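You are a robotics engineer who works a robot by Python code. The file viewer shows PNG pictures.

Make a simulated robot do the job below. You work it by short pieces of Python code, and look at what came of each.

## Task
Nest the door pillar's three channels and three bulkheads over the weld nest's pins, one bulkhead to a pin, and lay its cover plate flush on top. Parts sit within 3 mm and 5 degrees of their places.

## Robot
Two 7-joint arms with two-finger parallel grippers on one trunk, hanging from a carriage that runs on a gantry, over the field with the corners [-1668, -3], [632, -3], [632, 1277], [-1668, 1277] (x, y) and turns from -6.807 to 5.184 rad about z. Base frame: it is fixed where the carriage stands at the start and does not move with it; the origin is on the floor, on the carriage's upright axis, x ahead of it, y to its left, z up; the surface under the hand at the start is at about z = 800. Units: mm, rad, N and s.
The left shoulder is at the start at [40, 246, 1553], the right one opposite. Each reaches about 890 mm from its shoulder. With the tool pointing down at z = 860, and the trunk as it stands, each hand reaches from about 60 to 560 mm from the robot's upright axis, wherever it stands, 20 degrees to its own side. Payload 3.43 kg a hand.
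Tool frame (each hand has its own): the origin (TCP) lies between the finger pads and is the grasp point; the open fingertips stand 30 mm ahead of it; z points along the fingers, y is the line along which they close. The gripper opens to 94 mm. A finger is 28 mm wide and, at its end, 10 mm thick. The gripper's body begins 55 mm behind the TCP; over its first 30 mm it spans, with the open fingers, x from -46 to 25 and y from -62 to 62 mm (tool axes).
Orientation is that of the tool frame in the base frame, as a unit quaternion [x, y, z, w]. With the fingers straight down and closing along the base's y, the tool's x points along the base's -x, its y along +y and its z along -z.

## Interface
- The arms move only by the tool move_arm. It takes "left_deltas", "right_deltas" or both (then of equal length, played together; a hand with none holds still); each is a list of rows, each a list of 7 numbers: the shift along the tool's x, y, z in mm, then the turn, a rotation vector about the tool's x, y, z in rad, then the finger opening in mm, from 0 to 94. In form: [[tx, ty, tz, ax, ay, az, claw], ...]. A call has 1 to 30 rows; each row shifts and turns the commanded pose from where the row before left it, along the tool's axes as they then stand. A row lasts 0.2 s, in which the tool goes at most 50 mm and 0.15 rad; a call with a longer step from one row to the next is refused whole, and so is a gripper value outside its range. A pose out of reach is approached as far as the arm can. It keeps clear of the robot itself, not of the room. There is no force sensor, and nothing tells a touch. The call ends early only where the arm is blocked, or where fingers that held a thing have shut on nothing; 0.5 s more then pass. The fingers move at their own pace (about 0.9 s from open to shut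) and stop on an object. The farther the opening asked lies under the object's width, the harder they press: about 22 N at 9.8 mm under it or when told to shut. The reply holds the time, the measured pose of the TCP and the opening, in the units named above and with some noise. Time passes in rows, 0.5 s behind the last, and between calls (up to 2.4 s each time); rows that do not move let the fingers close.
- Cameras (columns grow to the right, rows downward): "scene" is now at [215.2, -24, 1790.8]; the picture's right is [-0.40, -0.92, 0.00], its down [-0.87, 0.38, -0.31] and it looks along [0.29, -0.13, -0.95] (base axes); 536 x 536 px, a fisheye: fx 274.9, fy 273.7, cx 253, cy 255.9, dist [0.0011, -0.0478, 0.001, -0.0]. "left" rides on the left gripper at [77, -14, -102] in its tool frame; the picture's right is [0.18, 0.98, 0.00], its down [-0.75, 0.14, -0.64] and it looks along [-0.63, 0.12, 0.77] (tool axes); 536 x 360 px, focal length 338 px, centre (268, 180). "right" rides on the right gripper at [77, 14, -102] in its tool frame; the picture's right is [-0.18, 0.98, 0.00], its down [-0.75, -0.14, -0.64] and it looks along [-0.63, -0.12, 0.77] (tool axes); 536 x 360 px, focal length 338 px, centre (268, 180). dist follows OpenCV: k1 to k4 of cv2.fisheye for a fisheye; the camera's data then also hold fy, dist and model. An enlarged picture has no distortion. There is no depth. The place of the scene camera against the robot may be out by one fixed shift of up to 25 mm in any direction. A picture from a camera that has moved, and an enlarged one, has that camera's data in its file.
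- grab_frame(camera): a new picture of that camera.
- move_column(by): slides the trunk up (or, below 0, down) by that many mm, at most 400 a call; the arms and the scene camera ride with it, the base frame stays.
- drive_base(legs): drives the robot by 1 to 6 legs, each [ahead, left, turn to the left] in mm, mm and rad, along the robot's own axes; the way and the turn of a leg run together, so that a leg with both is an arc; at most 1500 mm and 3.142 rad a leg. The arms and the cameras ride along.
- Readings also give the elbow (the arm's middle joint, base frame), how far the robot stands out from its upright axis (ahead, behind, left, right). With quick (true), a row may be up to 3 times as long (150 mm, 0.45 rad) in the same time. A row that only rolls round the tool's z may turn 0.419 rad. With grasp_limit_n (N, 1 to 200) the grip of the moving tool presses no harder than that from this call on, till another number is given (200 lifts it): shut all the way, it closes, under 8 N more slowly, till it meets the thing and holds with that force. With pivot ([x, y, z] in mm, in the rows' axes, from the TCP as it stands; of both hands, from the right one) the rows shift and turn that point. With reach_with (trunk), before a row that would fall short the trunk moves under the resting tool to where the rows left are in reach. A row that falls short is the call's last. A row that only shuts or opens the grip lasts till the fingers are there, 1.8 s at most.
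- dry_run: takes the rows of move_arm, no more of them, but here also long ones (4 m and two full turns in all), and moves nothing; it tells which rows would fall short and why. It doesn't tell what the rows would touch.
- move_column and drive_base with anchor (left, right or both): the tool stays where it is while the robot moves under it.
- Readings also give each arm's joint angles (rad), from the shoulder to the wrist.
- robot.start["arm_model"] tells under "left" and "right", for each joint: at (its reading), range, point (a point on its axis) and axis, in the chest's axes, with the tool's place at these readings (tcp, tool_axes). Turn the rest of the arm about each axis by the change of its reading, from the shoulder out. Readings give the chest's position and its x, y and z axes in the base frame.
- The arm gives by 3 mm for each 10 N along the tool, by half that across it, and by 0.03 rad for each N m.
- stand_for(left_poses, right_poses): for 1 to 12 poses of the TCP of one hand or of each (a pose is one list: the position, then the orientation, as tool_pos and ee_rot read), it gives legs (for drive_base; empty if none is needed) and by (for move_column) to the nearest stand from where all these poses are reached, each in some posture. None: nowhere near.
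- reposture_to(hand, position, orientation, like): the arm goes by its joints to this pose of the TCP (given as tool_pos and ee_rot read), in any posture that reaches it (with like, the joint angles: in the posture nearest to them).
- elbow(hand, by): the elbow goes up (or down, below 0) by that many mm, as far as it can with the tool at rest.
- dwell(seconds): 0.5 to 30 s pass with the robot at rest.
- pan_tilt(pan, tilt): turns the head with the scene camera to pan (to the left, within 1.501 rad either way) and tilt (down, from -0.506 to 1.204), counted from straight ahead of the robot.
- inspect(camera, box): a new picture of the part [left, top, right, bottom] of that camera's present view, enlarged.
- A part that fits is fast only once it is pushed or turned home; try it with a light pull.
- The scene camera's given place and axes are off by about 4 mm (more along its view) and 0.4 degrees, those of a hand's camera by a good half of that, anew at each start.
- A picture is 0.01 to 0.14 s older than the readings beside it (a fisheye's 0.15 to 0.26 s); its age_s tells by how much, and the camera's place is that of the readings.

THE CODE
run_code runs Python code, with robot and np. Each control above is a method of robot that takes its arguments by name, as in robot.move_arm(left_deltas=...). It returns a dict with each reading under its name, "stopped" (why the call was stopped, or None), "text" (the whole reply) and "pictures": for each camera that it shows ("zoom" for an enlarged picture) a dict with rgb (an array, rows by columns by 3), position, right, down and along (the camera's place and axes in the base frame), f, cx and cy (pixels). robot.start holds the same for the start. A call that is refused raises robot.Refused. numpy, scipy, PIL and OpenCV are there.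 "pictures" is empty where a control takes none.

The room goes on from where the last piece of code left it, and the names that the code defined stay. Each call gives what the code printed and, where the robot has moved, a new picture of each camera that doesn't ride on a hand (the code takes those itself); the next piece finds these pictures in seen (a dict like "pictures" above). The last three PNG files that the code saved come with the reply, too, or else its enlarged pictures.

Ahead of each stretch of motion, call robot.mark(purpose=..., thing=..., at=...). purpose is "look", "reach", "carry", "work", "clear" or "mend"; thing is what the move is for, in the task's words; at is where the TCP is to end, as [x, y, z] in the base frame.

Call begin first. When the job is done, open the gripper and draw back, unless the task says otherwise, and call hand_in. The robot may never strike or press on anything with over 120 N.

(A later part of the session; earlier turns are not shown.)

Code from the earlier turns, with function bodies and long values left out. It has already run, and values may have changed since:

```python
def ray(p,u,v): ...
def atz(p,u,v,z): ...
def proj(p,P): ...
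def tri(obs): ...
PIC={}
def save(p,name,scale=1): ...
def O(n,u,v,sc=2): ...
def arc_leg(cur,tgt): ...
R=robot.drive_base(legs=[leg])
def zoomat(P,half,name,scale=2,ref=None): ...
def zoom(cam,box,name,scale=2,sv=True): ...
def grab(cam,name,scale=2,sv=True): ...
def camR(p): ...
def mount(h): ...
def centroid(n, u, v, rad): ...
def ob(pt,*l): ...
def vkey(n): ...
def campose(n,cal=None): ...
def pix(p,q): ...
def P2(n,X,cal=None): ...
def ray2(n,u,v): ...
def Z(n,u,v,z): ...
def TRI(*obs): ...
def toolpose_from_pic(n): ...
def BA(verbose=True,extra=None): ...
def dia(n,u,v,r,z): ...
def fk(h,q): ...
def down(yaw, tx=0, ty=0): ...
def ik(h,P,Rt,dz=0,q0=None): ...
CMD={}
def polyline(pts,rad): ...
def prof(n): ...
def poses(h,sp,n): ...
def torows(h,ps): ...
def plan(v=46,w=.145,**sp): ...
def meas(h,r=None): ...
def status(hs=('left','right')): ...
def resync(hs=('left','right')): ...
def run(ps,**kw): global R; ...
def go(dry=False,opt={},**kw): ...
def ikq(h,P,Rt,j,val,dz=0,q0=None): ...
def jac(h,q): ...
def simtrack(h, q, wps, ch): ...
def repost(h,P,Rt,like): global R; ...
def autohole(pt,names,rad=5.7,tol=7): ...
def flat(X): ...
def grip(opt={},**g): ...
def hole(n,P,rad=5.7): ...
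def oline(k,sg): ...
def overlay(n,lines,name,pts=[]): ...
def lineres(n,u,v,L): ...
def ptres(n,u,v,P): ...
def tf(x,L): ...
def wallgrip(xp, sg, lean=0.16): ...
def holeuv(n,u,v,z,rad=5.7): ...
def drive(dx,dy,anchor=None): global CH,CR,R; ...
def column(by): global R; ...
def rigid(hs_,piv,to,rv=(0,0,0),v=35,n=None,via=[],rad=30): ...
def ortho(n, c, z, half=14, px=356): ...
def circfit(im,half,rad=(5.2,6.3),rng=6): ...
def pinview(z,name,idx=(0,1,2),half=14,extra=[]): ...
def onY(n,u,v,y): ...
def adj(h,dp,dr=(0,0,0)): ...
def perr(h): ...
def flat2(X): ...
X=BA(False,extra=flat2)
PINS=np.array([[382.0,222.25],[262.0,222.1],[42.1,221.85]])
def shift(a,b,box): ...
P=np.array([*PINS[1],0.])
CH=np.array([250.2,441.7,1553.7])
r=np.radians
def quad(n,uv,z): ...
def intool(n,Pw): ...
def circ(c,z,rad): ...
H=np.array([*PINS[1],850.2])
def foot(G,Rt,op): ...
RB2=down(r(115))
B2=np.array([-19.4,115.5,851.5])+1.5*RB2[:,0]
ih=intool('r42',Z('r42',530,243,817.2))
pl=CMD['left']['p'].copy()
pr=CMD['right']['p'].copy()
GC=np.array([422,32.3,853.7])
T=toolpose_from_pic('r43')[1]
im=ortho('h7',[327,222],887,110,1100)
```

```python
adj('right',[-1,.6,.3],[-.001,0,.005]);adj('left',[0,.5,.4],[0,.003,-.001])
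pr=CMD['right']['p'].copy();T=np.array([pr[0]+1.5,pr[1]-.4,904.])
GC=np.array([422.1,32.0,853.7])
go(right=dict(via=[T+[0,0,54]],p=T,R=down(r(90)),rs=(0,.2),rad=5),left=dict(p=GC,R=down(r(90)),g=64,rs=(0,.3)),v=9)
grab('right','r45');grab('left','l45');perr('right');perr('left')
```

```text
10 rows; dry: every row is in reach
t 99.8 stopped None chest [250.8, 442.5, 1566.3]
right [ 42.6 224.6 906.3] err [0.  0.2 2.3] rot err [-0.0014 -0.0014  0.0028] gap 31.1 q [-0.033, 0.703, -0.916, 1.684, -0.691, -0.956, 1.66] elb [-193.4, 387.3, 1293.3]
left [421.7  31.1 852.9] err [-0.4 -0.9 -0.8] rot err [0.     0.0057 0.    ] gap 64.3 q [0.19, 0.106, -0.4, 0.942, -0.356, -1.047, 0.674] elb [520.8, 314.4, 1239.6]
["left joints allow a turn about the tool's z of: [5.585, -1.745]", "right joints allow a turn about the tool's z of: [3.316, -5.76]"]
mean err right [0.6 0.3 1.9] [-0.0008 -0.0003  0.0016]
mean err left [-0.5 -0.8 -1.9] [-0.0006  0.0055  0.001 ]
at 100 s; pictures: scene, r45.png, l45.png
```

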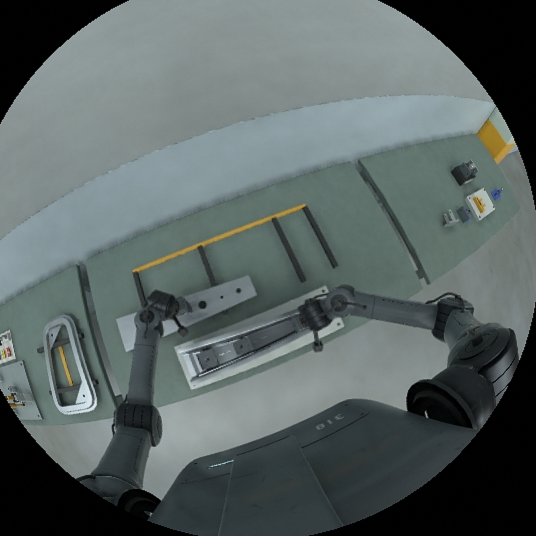

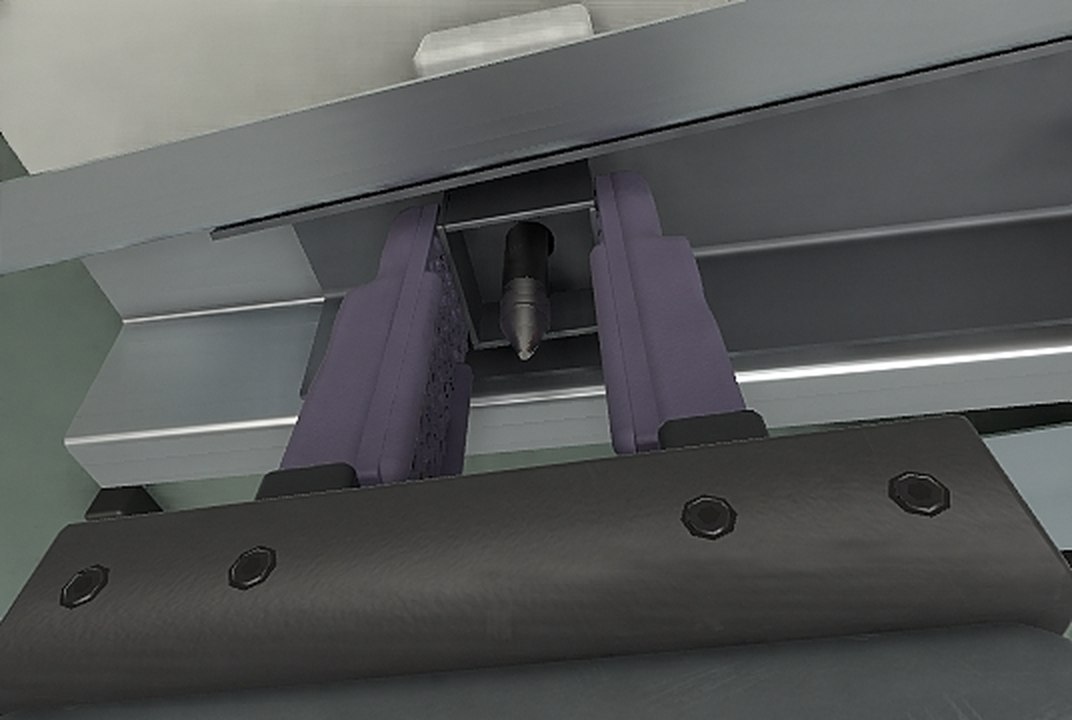

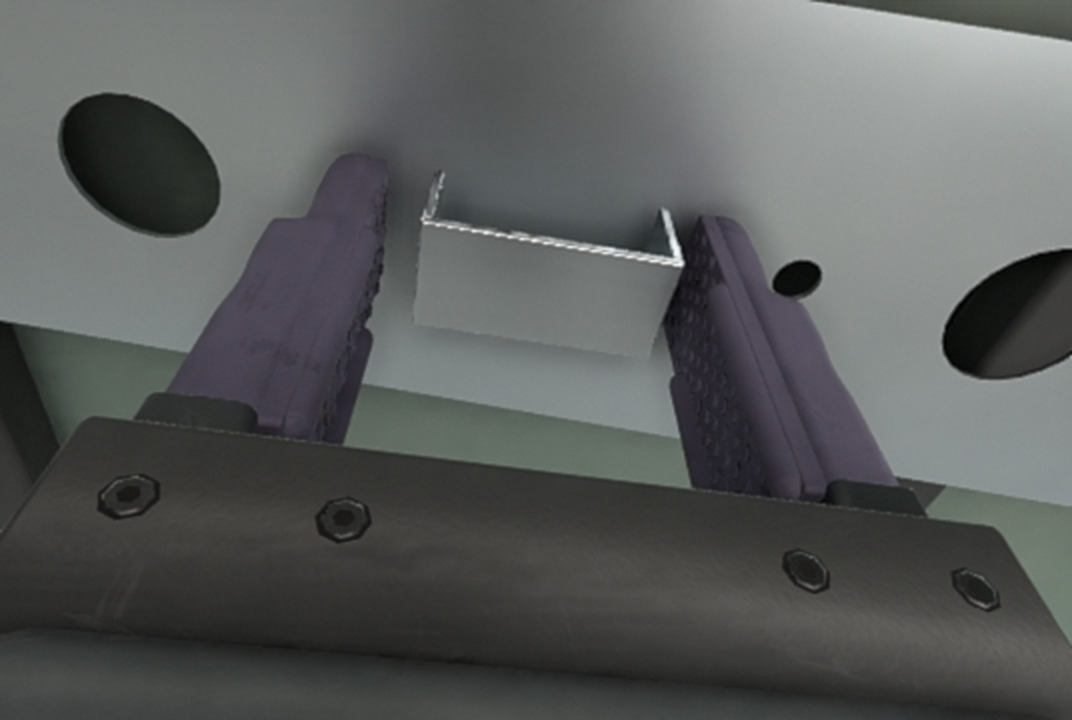

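```python
robot.mark(purpose='reach',thing='cover plate',at=GC.tolist())
grip(right=40,left=0);grab('left','l46',sv=False);grab('right','r46',sv=False);perr('right');eL=perr('left')
assert 47<R['left_finger_gap']<54
pr=CMD['right']['p'].copy();pl=CMD['left']['p'].copy()
robot.mark(purpose='clear',thing='smallest bulkhead',at=[-170,265,978])
go(right=dict(via=[pr+[0,0,62]],p=[-170,265,978],g=94,gs=(.3,1),rad=22),left=dict(p=pl+[0,0,28]))
grab('left','l47');grab('right','r47');perr('left')
zoomat([41,223,870],25,'h9',);save(ortho('h9',PINS[2],886,45,800),'h9')
zoom('scene',[100,250,270,370],'i0',sv=False)
print([hole('i0',X[k]+[0,0,28],rd) for k,rd in(('cvH3',5.7),('cvC',10),('cvB',16.5))])
print(centroid('l46',797,279,26),centroid('l47',797,279,26))
```

```text
t 101.0 stopped None chest [249.9, 442.0, 1566.5]
right [ 43.8 225.3 902.9] err [ 1.2  0.9 -1.1] rot err [-0.0014 -0.0014  0.0028] gap 40.4 q [-0.03, 0.702, -0.923, 1.674, -0.679, -0.951, 1.651] elb [-196.2, 383.2, 1293.5]
left [421.6  32.4 853.5] err [-0.5  0.4 -0.2] rot err [-0.0042 -0.0014  0.    ] gap 50.1 q [0.199, 0.115, -0.426, 0.937, -0.368, -1.04, 0.707] elb [524.7, 313.7, 1243.9]
["left joints allow a turn about the tool's z of: [5.585, -1.745]", "right joints allow a turn about the tool's z of: [3.316, -5.76]"]
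mean err right [ 1.6  0.8 -0.7] [-0.0016 -0.0015  0.0013]
mean err left [-0.2  0.5 -0.9] [-0.0037 -0.0015  0.0004]
8 rows; dry: every row is in reach
t 103.7 stopped None chest [250.2, 442.8, 1565.7]
right [-167.7  265.8  977.3] err [ 2.3  0.8 -0.7] rot err [ 0.0042 -0.0042 -0.0085] gap 94.0 q [-0.342, 1.297, -0.7, 1.892, -0.59, -0.527, 1.684] elb [-316.8, 407.0, 1453.2]
left [422.   31.9 881.3] err [-0.1 -0.1 -0.4] rot err [-0.0042  0.0014  0.    ] gap 50.1 q [0.148, 0.129, -0.37, 1.089, -0.428, -1.143, 0.73] elb [530.8, 328.6, 1236.8]
["left joints allow a turn about the tool's z of: [5.76, -1.92]", "right joints allow a turn about the tool's z of: [2.967, -4.712]"]
mean err left [-0.2 -0.5 -1.2] [-0.0034  0.0026  0.0001]
[(array([262.12,  31.72, 848.89]), array([807.99, 399.15,   0.95])), (array([197.22,  31.63, 848.86]), array([900.05, 361.62,   0.97])), (array([337.34,  31.83, 848.85]), array([699.44, 443.43,   0.93]))]
(np.float64(787.3520282546826), np.float64(285.1387748433485), np.float64(21.655846640377323)) (np.float64(783.1608878904151), np.float64(286.37196564544024), np.float64(22.544959641638897))
at 104 s; pictures: scene, l47.png, r47.png, h9.png
```

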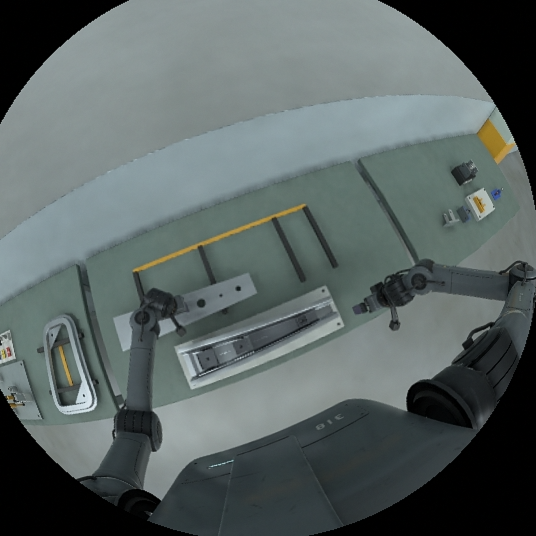

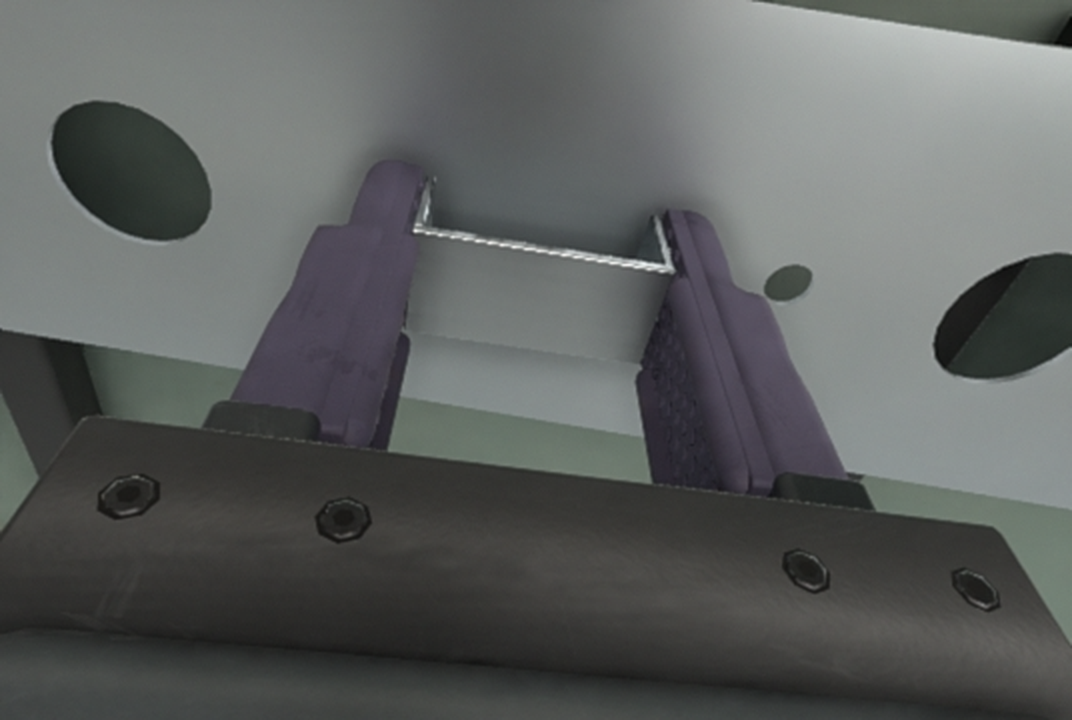

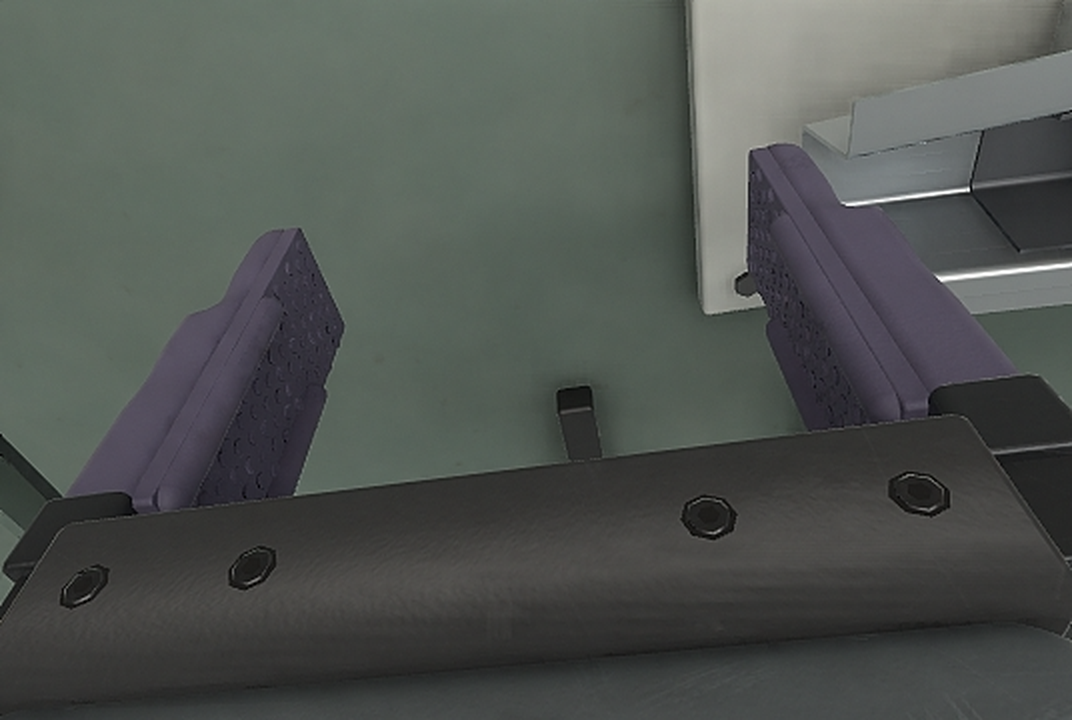

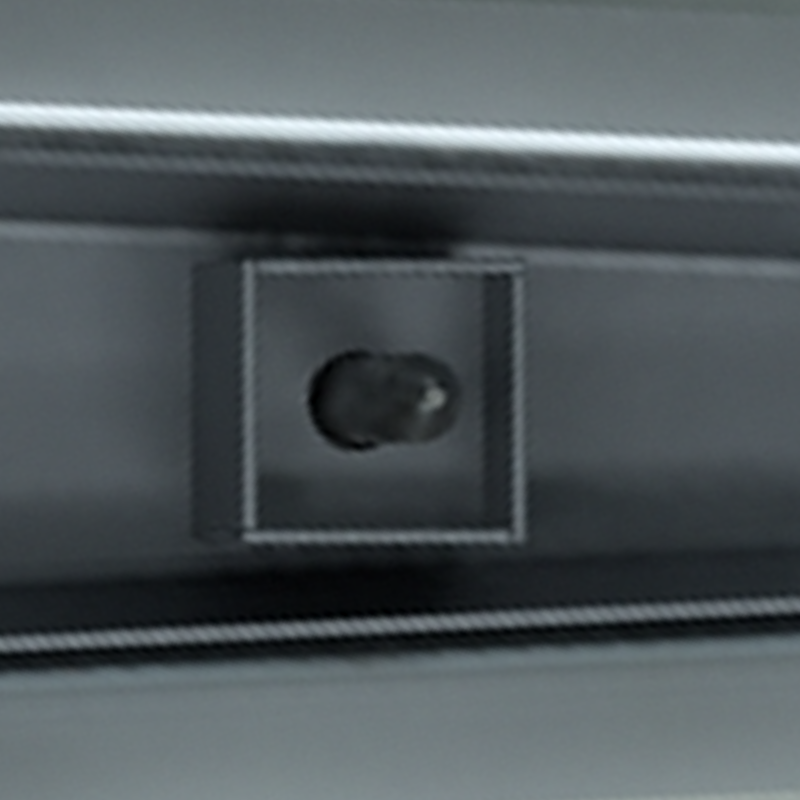

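```python
print(np.abs(PIC['l46']['rgb'].astype(float)-PIC['l47']['rgb']).mean(),shift('l46','l47',(205,85,340,140)))
h2=np.array([482.1,32.0,848.6])
robot.mark(purpose='carry',thing='cover plate',at=[202,222,925])
rigid(['left'],h2,P+[0,0,920],[0,-.002,-.001],via=[h2+[-10,8,80]],rad=42,v=38)
grab('left','l48');zoomat([212,222,922],95,'i1');perr('left')
off=pinview(920,'i2')
```

```text
3.7651395798783858 (0.995, array([-0.03, -0.03]))
12 rows every row is in reach
t 106.6 stopped None chest [250.3, 442.7, 1565.7]
left [202.  221.5 952.3] err [ 0.1 -0.7 -0.7] rot err [-0.0042  0.0034  0.001 ] gap 50.1 q [-0.033, 0.101, -1.023, 1.529, -0.148, -1.421, 1.155] elb [506.7, 398.5, 1227.4]
["left joints allow a turn about the tool's z of: [6.283, -2.443]"]
mean err left [-0.1 -0.5 -0.2] [-0.0041  0.0036  0.0004]
[382.  222.2] hole offset (x,y) [-0.2  -1.48] r 5.3
[262.  222.1] hole offset (x,y) [-2.66 -6.16] r 5.2
[ 42.1 221.8] hole offset (x,y) [-0.14 -1.24] r 5.7
at 107 s; pictures: scene, l48.png, i1.png, i2.png
```

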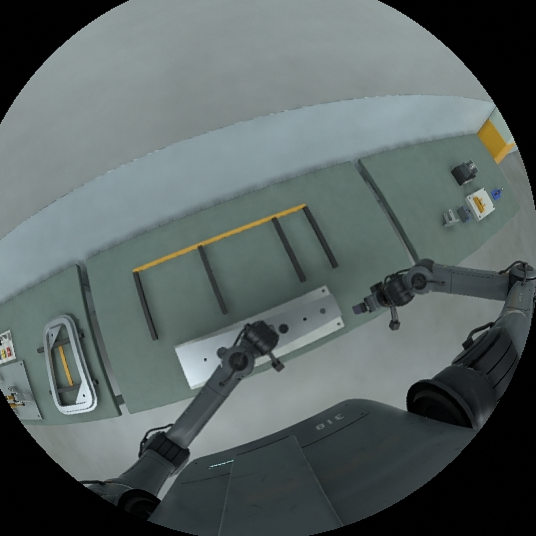

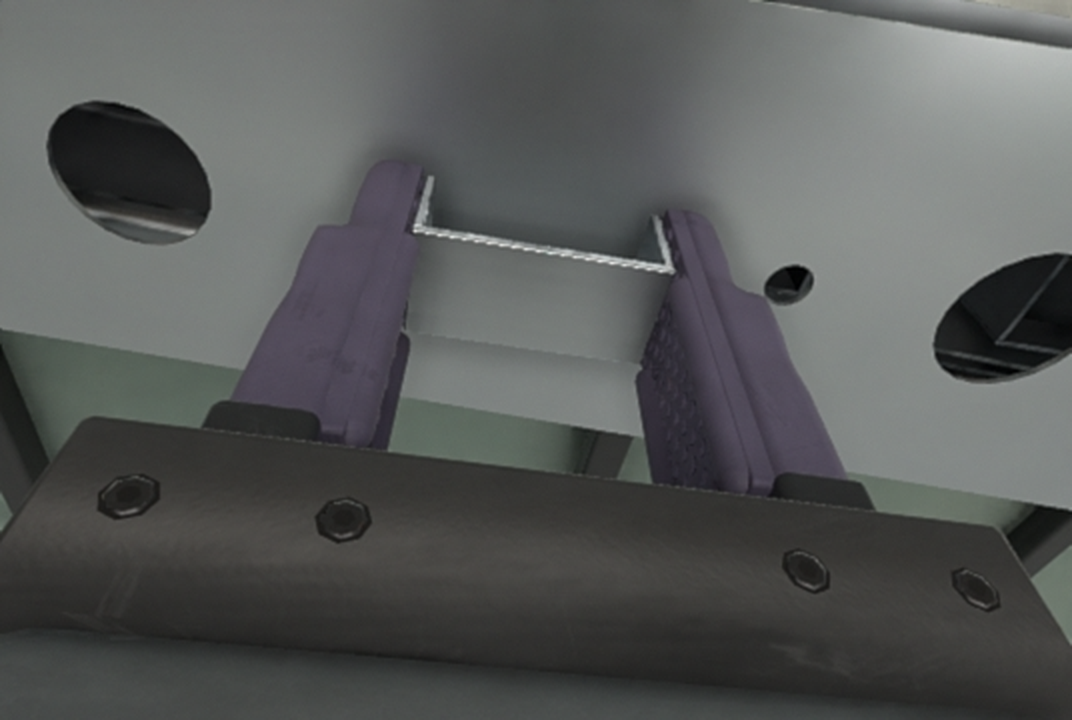

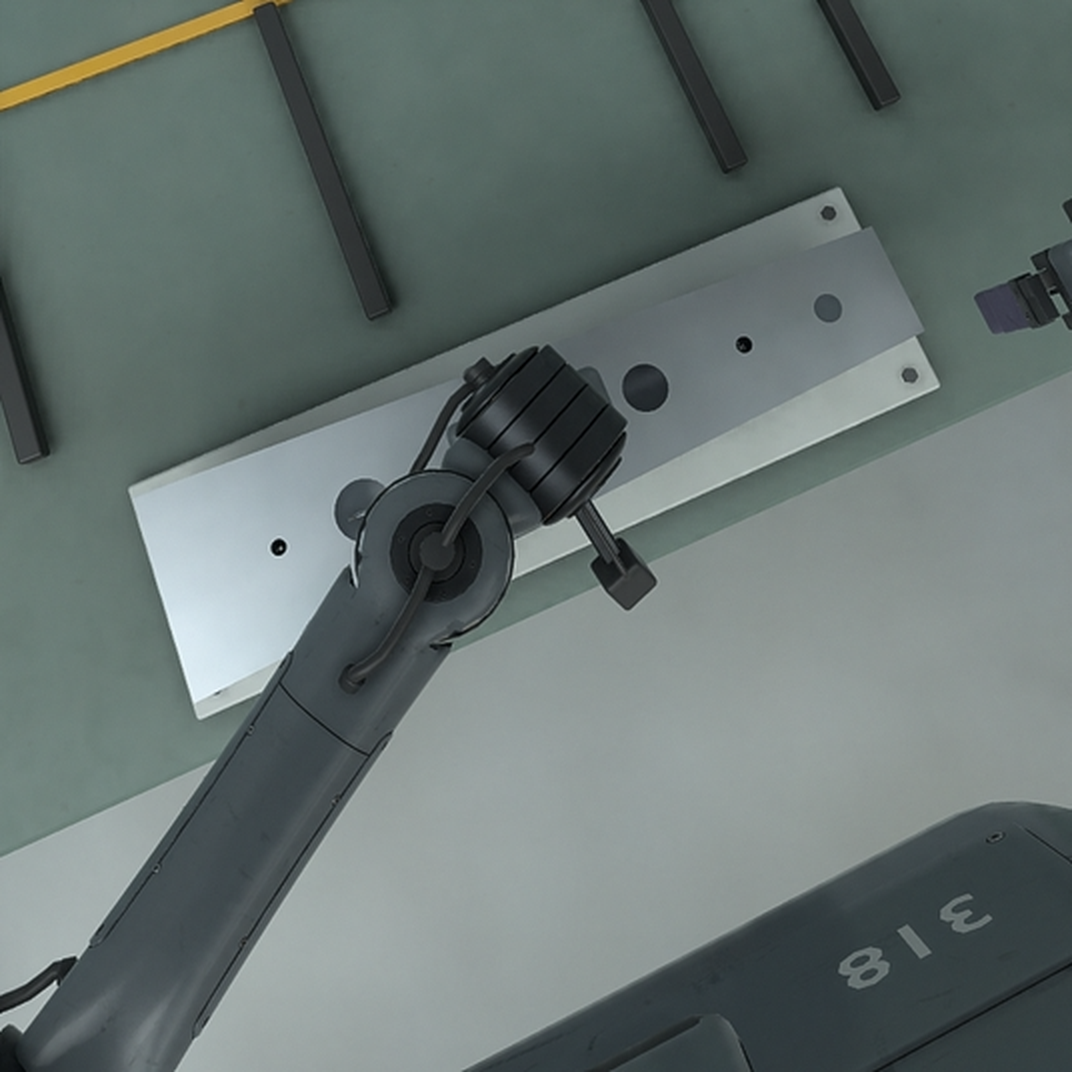

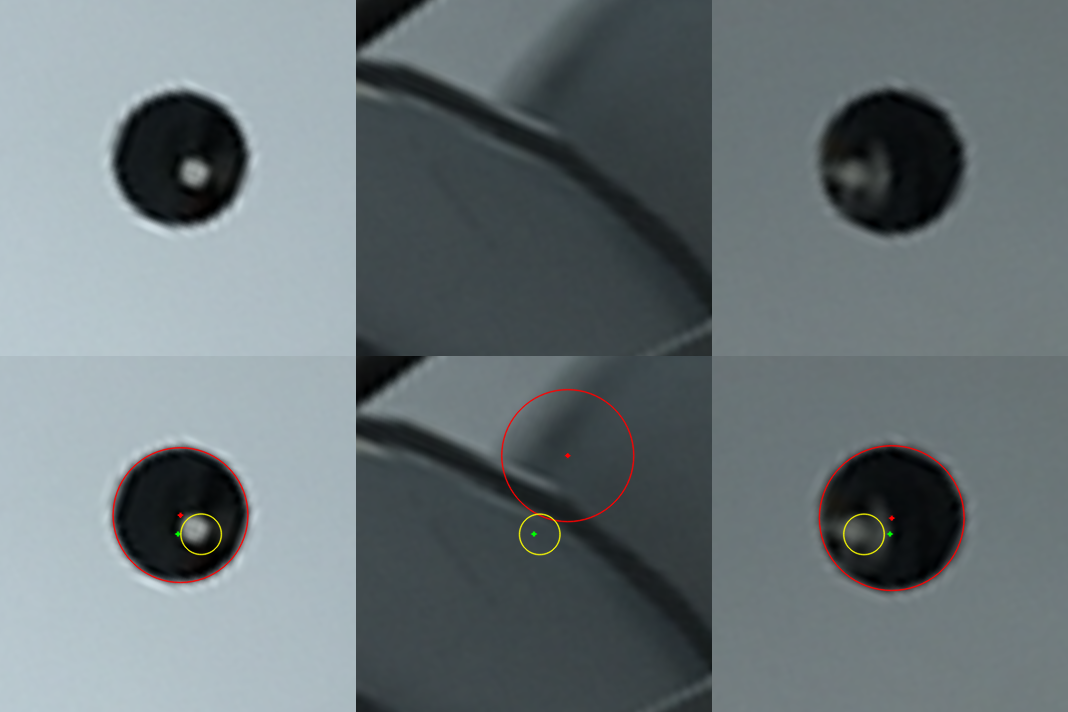

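```python
rigid(['left'],P+[-.8,-1.0,920.2],P+[0,0,892.4],[0,-.002,0],via=[P+[0,0,914]],rad=3,v=6)
grab('left','l49');grab('right','r49');zoomat([212,222,893],95,'i3');perr('left')
```

```text
7 rows every row is in reach
t 108.3 stopped None chest [250.3, 442.7, 1565.8]
left [202.9 223.1 925.4] err [ 0.2 -0.1  0.3] rot err [-0.0028  0.0012  0.001 ] gap 50.1 q [-0.014, 0.087, -1.04, 1.428, -0.131, -1.344, 1.154] elb [502.7, 394.1, 1230.4]
["left joints allow a turn about the tool's z of: [6.283, -2.094]"]
mean err left [-0.1 -0.3  0.2] [-0.0017  0.002   0.0011]
at 108 s; pictures: scene, l49.png, r49.png, i3.png
```

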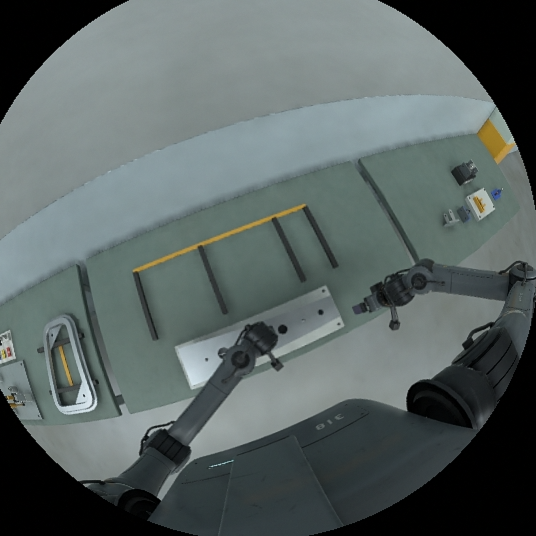

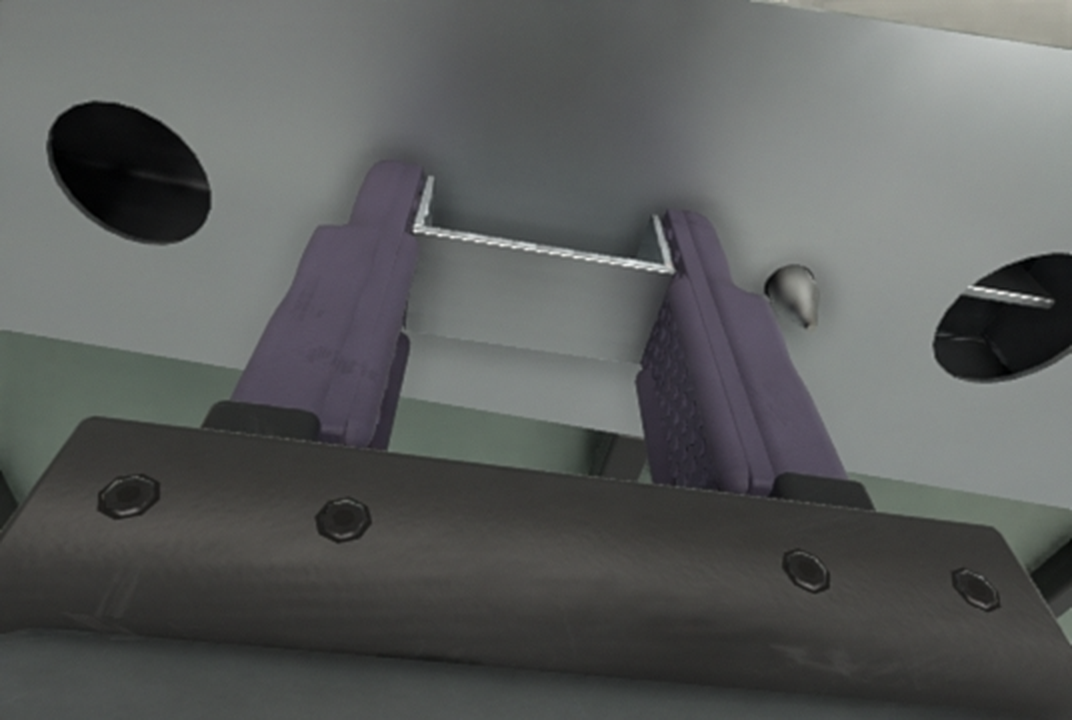

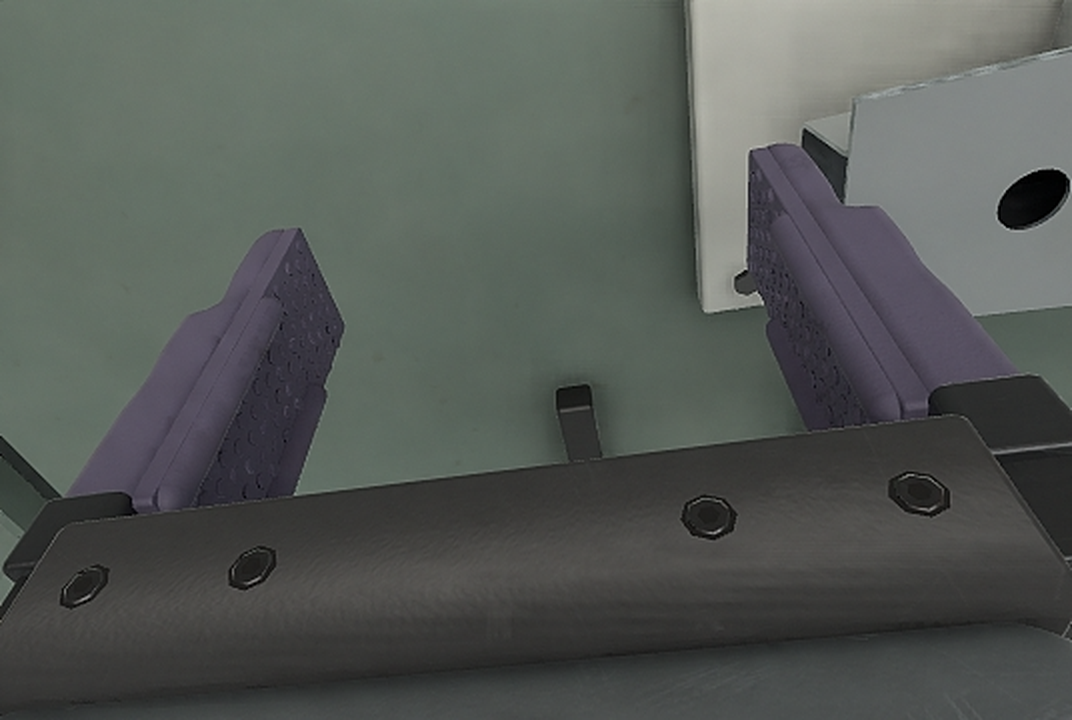

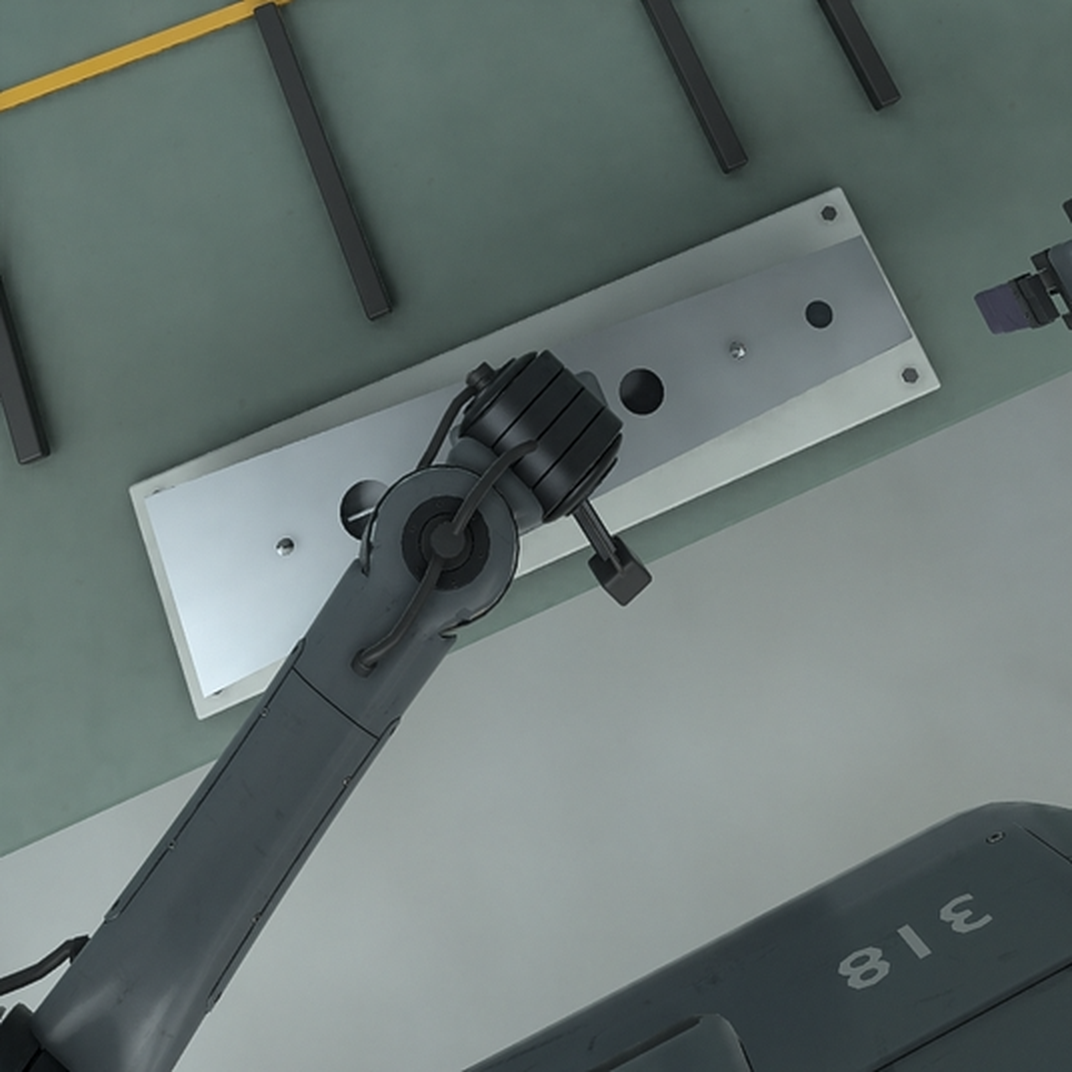

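```python
pl=CMD['left']['p'].copy();E=np.array([545,215,985.])
q=simtrack('left',R['left_joint angles'],[(pl+[0,0,55],down(r(90)),13),(E,down(r(90)),13)],CH)
assert q[1]>-.15 and q[5]>-1.56
robot.mark(purpose='clear',thing='cover plate',at=E.tolist())
grip(left=64);grab('left','l50',sv=False);perr('left')
go(left=dict(via=[pl+[0,0,58]],p=E,R=down(r(90)),g=94,gs=(.1,1),rad=30))
grab('left','l51');zoomat([192,222,893],95,'j0');zoom('right',[385,15,536,165],'r51')
```

```text
left [203. 223. 980.] 13 [-0.06  0.11 -1.01  1.62 -0.15 -1.5   1.14] minq2 0.09 err 0.0 [ 508.  409. 1227.]
   left [545. 215. 985.] 13 [-0.52 -0.02  0.28  1.94 -0.75 -1.39  0.47] minq2 -0.02 err 0.0 [ 497.  547. 1257.]
t 109.8 stopped None chest [250.3, 442.6, 1565.7]
left [202.4 223.9 925.1] err [-0.3  0.7  0. ] rot err [-0.0028  0.0012  0.001 ] gap 64.1 q [-0.016, 0.089, -1.044, 1.428, -0.129, -1.342, 1.155] elb [501.3, 397.1, 1227.3]
["left joints allow a turn about the tool's z of: [6.283, -2.094]"]
mean err left [-1.2  0.  -0.2] [-0.0023  0.0014  0.0012]
12 rows; dry: every row is in reach
t 112.6 stopped None chest [250.2, 442.6, 1566.1]
left [546.  214.4 983.8] err [ 1.  -0.6 -1.2] rot err [-0.0014 -0.0014  0.    ] gap 93.9 q [-0.51, 0.002, 0.276, 1.93, -0.782, -1.379, 0.513] elb [506.1, 543.5, 1258.4]
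["left joints allow a turn about the tool's z of: [4.887, -2.793]"]
at 113 s; pictures: scene, l51.png, j0.png, r51.png
```

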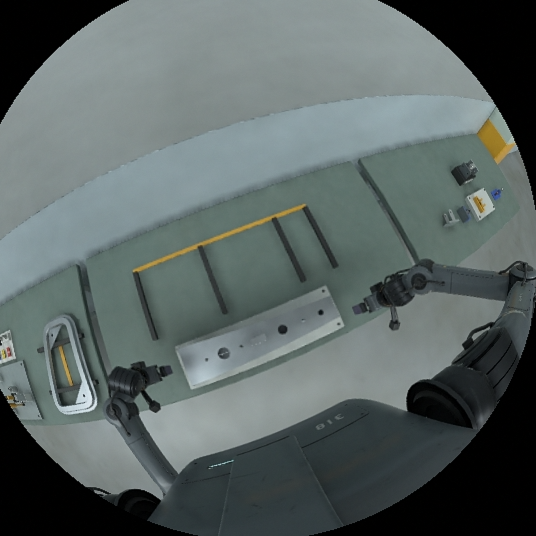

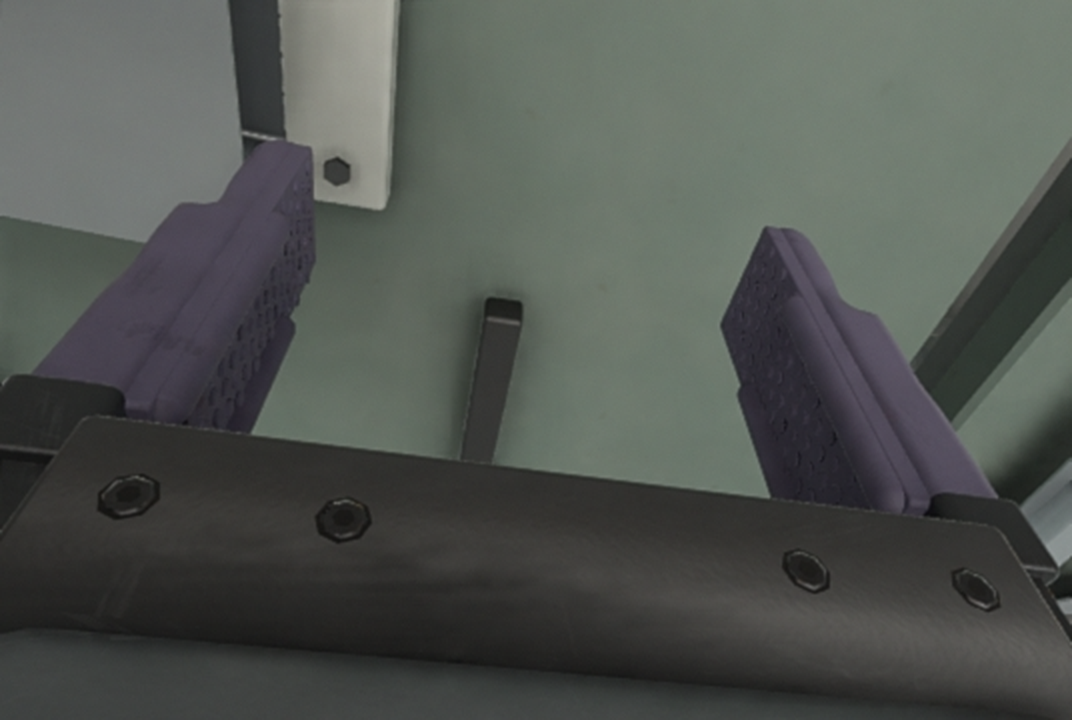

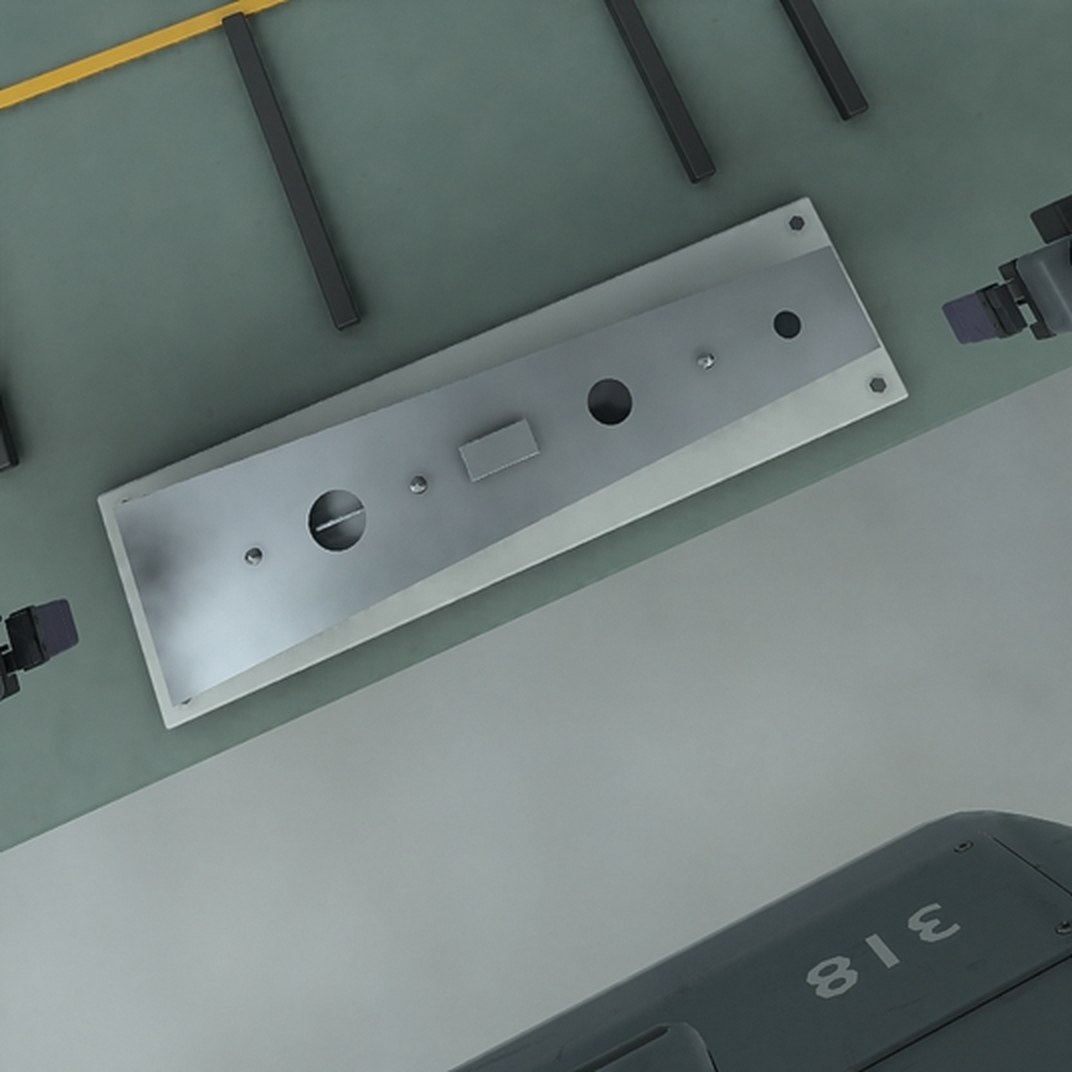

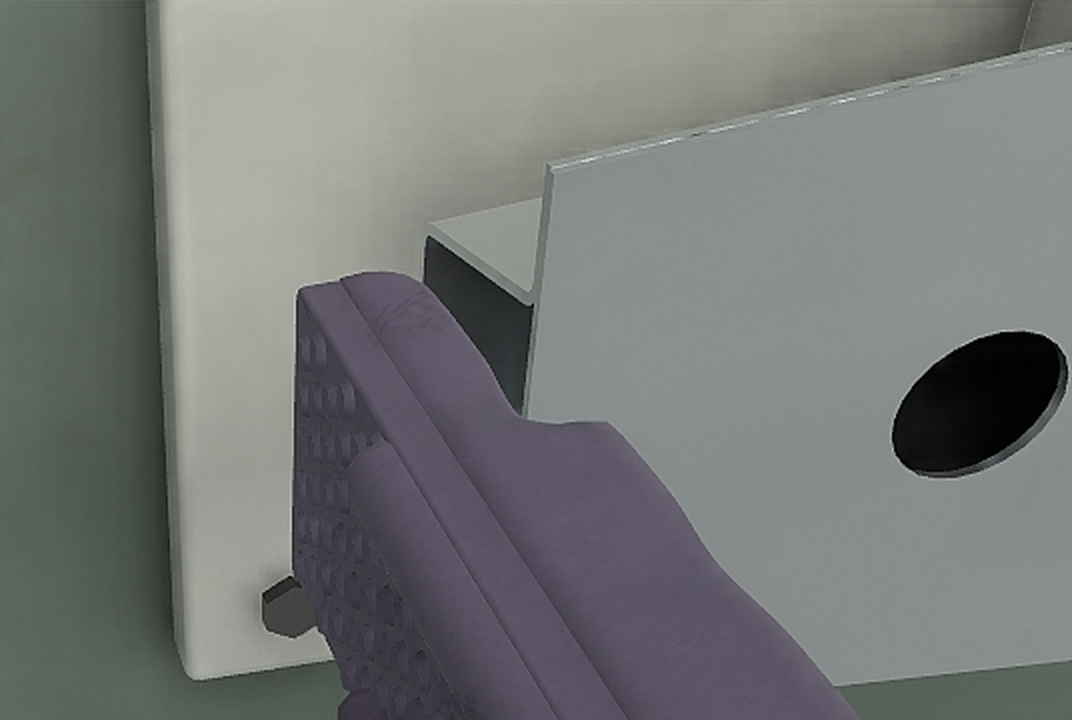

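```python
zoomat([430,222,893],24,'j1');zoomat([-45,222,893],20,'j2');grab('left','l52',sv=False)
print('narrow near corner',TRI(('r51',553,171),('j0',880,348)))
u,v=hole('j2',[-23,222,892.7],10)[1][:2];print('small hole',TRI(('r51',980,404),('j2',u,v)))
print('corners',[Z('j0',u,v,892.7).round(1) for u,v in((115,505),(172,707),(880,348),(829,245))])
for z in(891,893,895):print(z,'wide end from left cam',Z('l51',229,5,z).round(1),Z('l51',243,150,z).round(1),Z('l51',140,241,z).round(1))
print('cover shift in hand on release',shift('l49','l50',(215,100,330,140)))
overlay('j0',[oline('F',-1)+H,oline('F',1)+H],'o1',[[*p,910] for p in PINS])
```

```text
narrow near corner [-76.95609824 262.18540285 892.46259536]
small hole [-22.34259236 222.26122518 893.39675893]
corners [array([459.6, 155.1, 892.7]), array([462.2, 288.8, 892.7]), array([-76.5, 262.8, 892.7]), array([-77.2, 183.3, 892.7])]
891 wide end from left cam [460.9 232.9 891. ] [460.9 193.3 891. ] [425.2 155.4 891. ]
893 wide end from left cam [461.6 233.5 893. ] [461.6 194.3 893. ] [426.3 156.8 893. ]
895 wide end from left cam [462.3 234.1 895. ] [462.4 195.3 895. ] [427.4 158.2 895. ]
cover shift in hand on release (0.954, array([-1.22,  1.59]))
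at 113 s; pictures: j1.png, j2.png, o1.png
```

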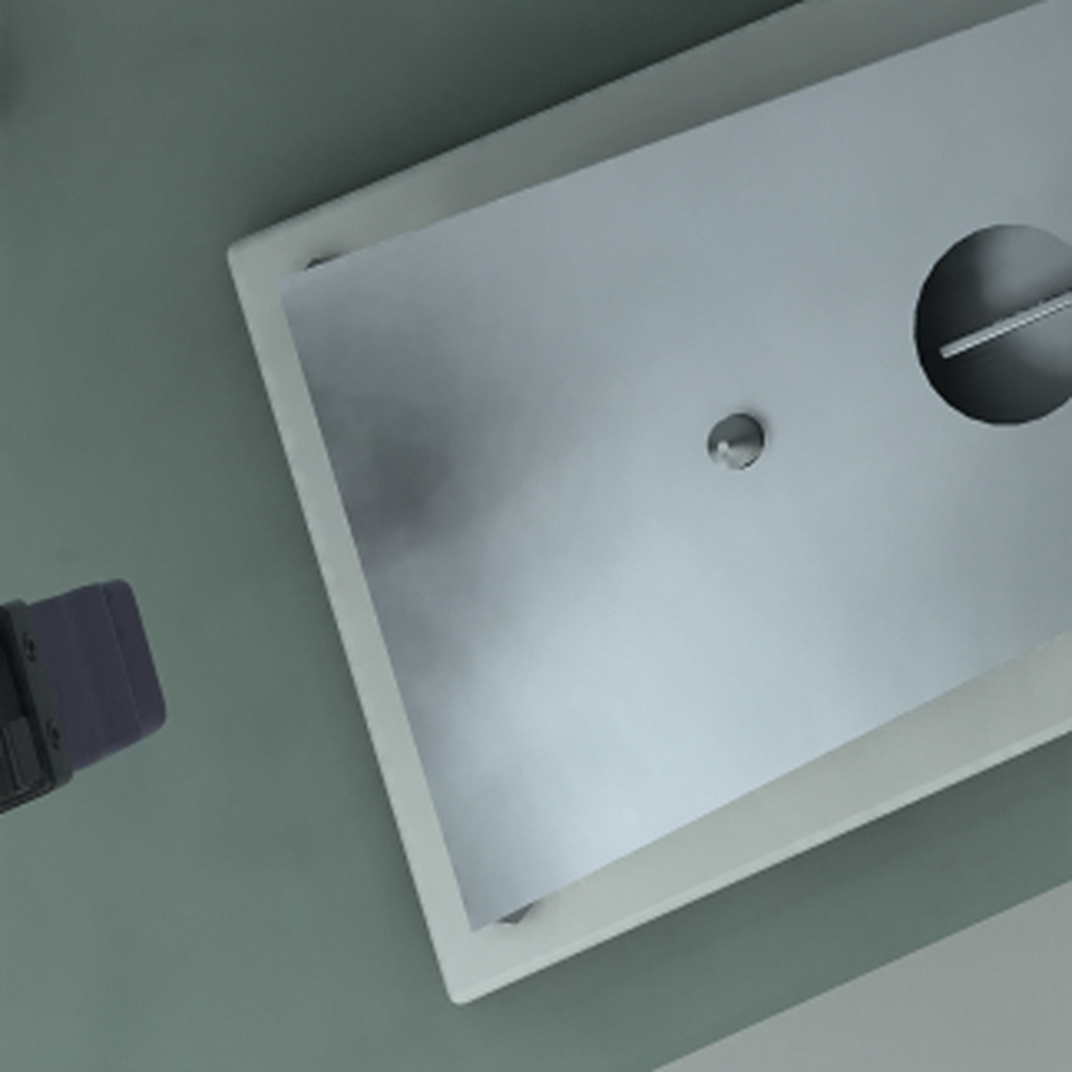

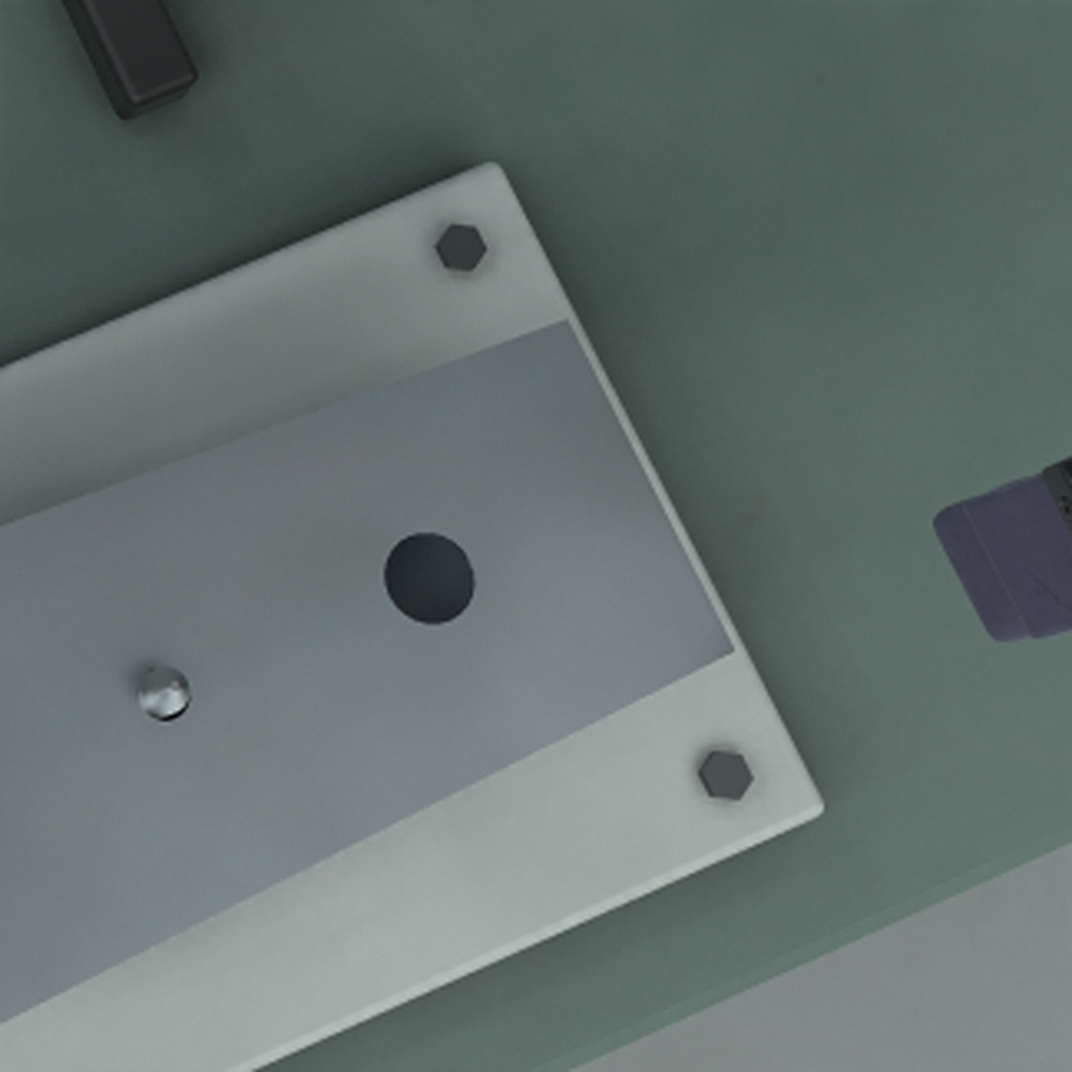

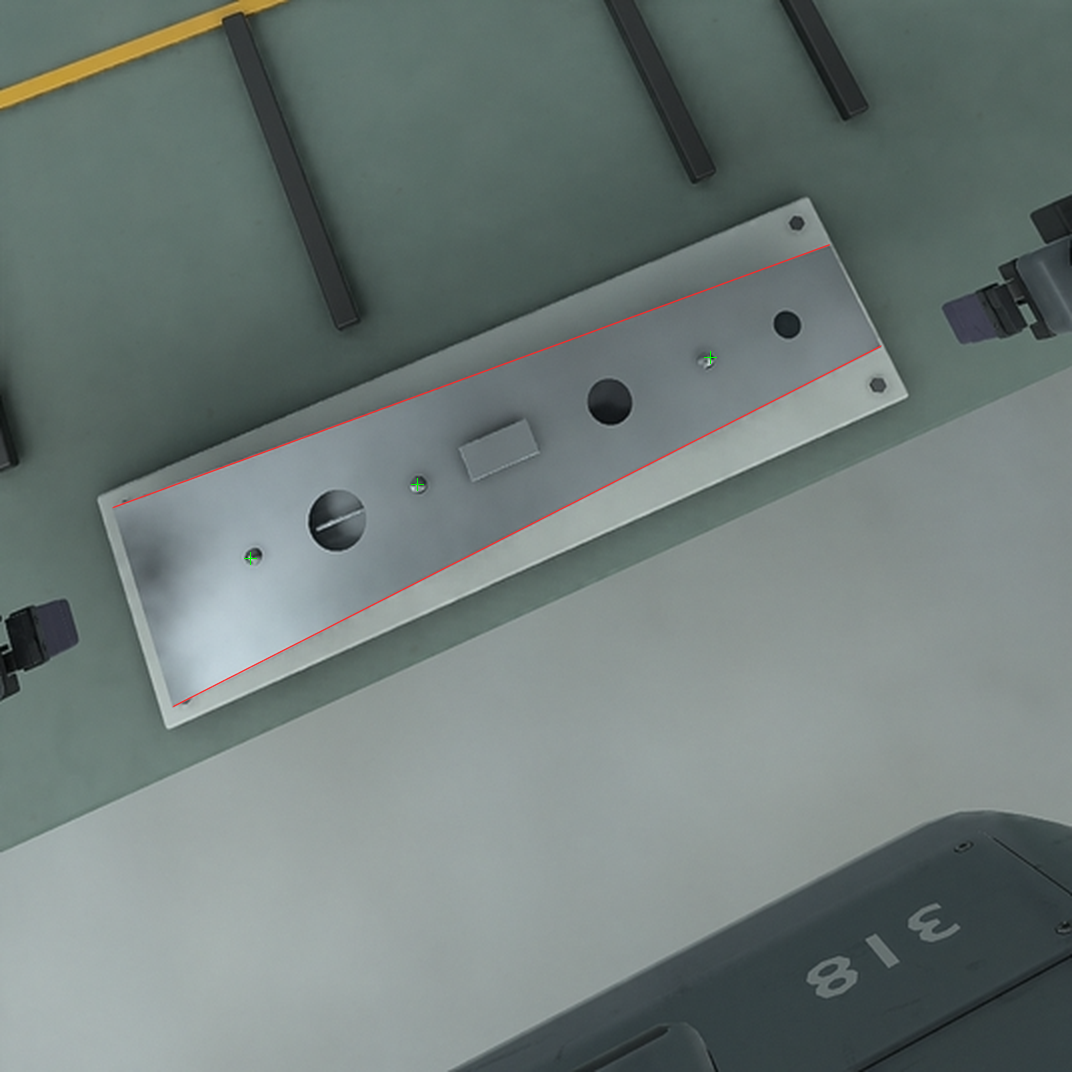

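Request:
hand_in()

```text
Handed in.
```

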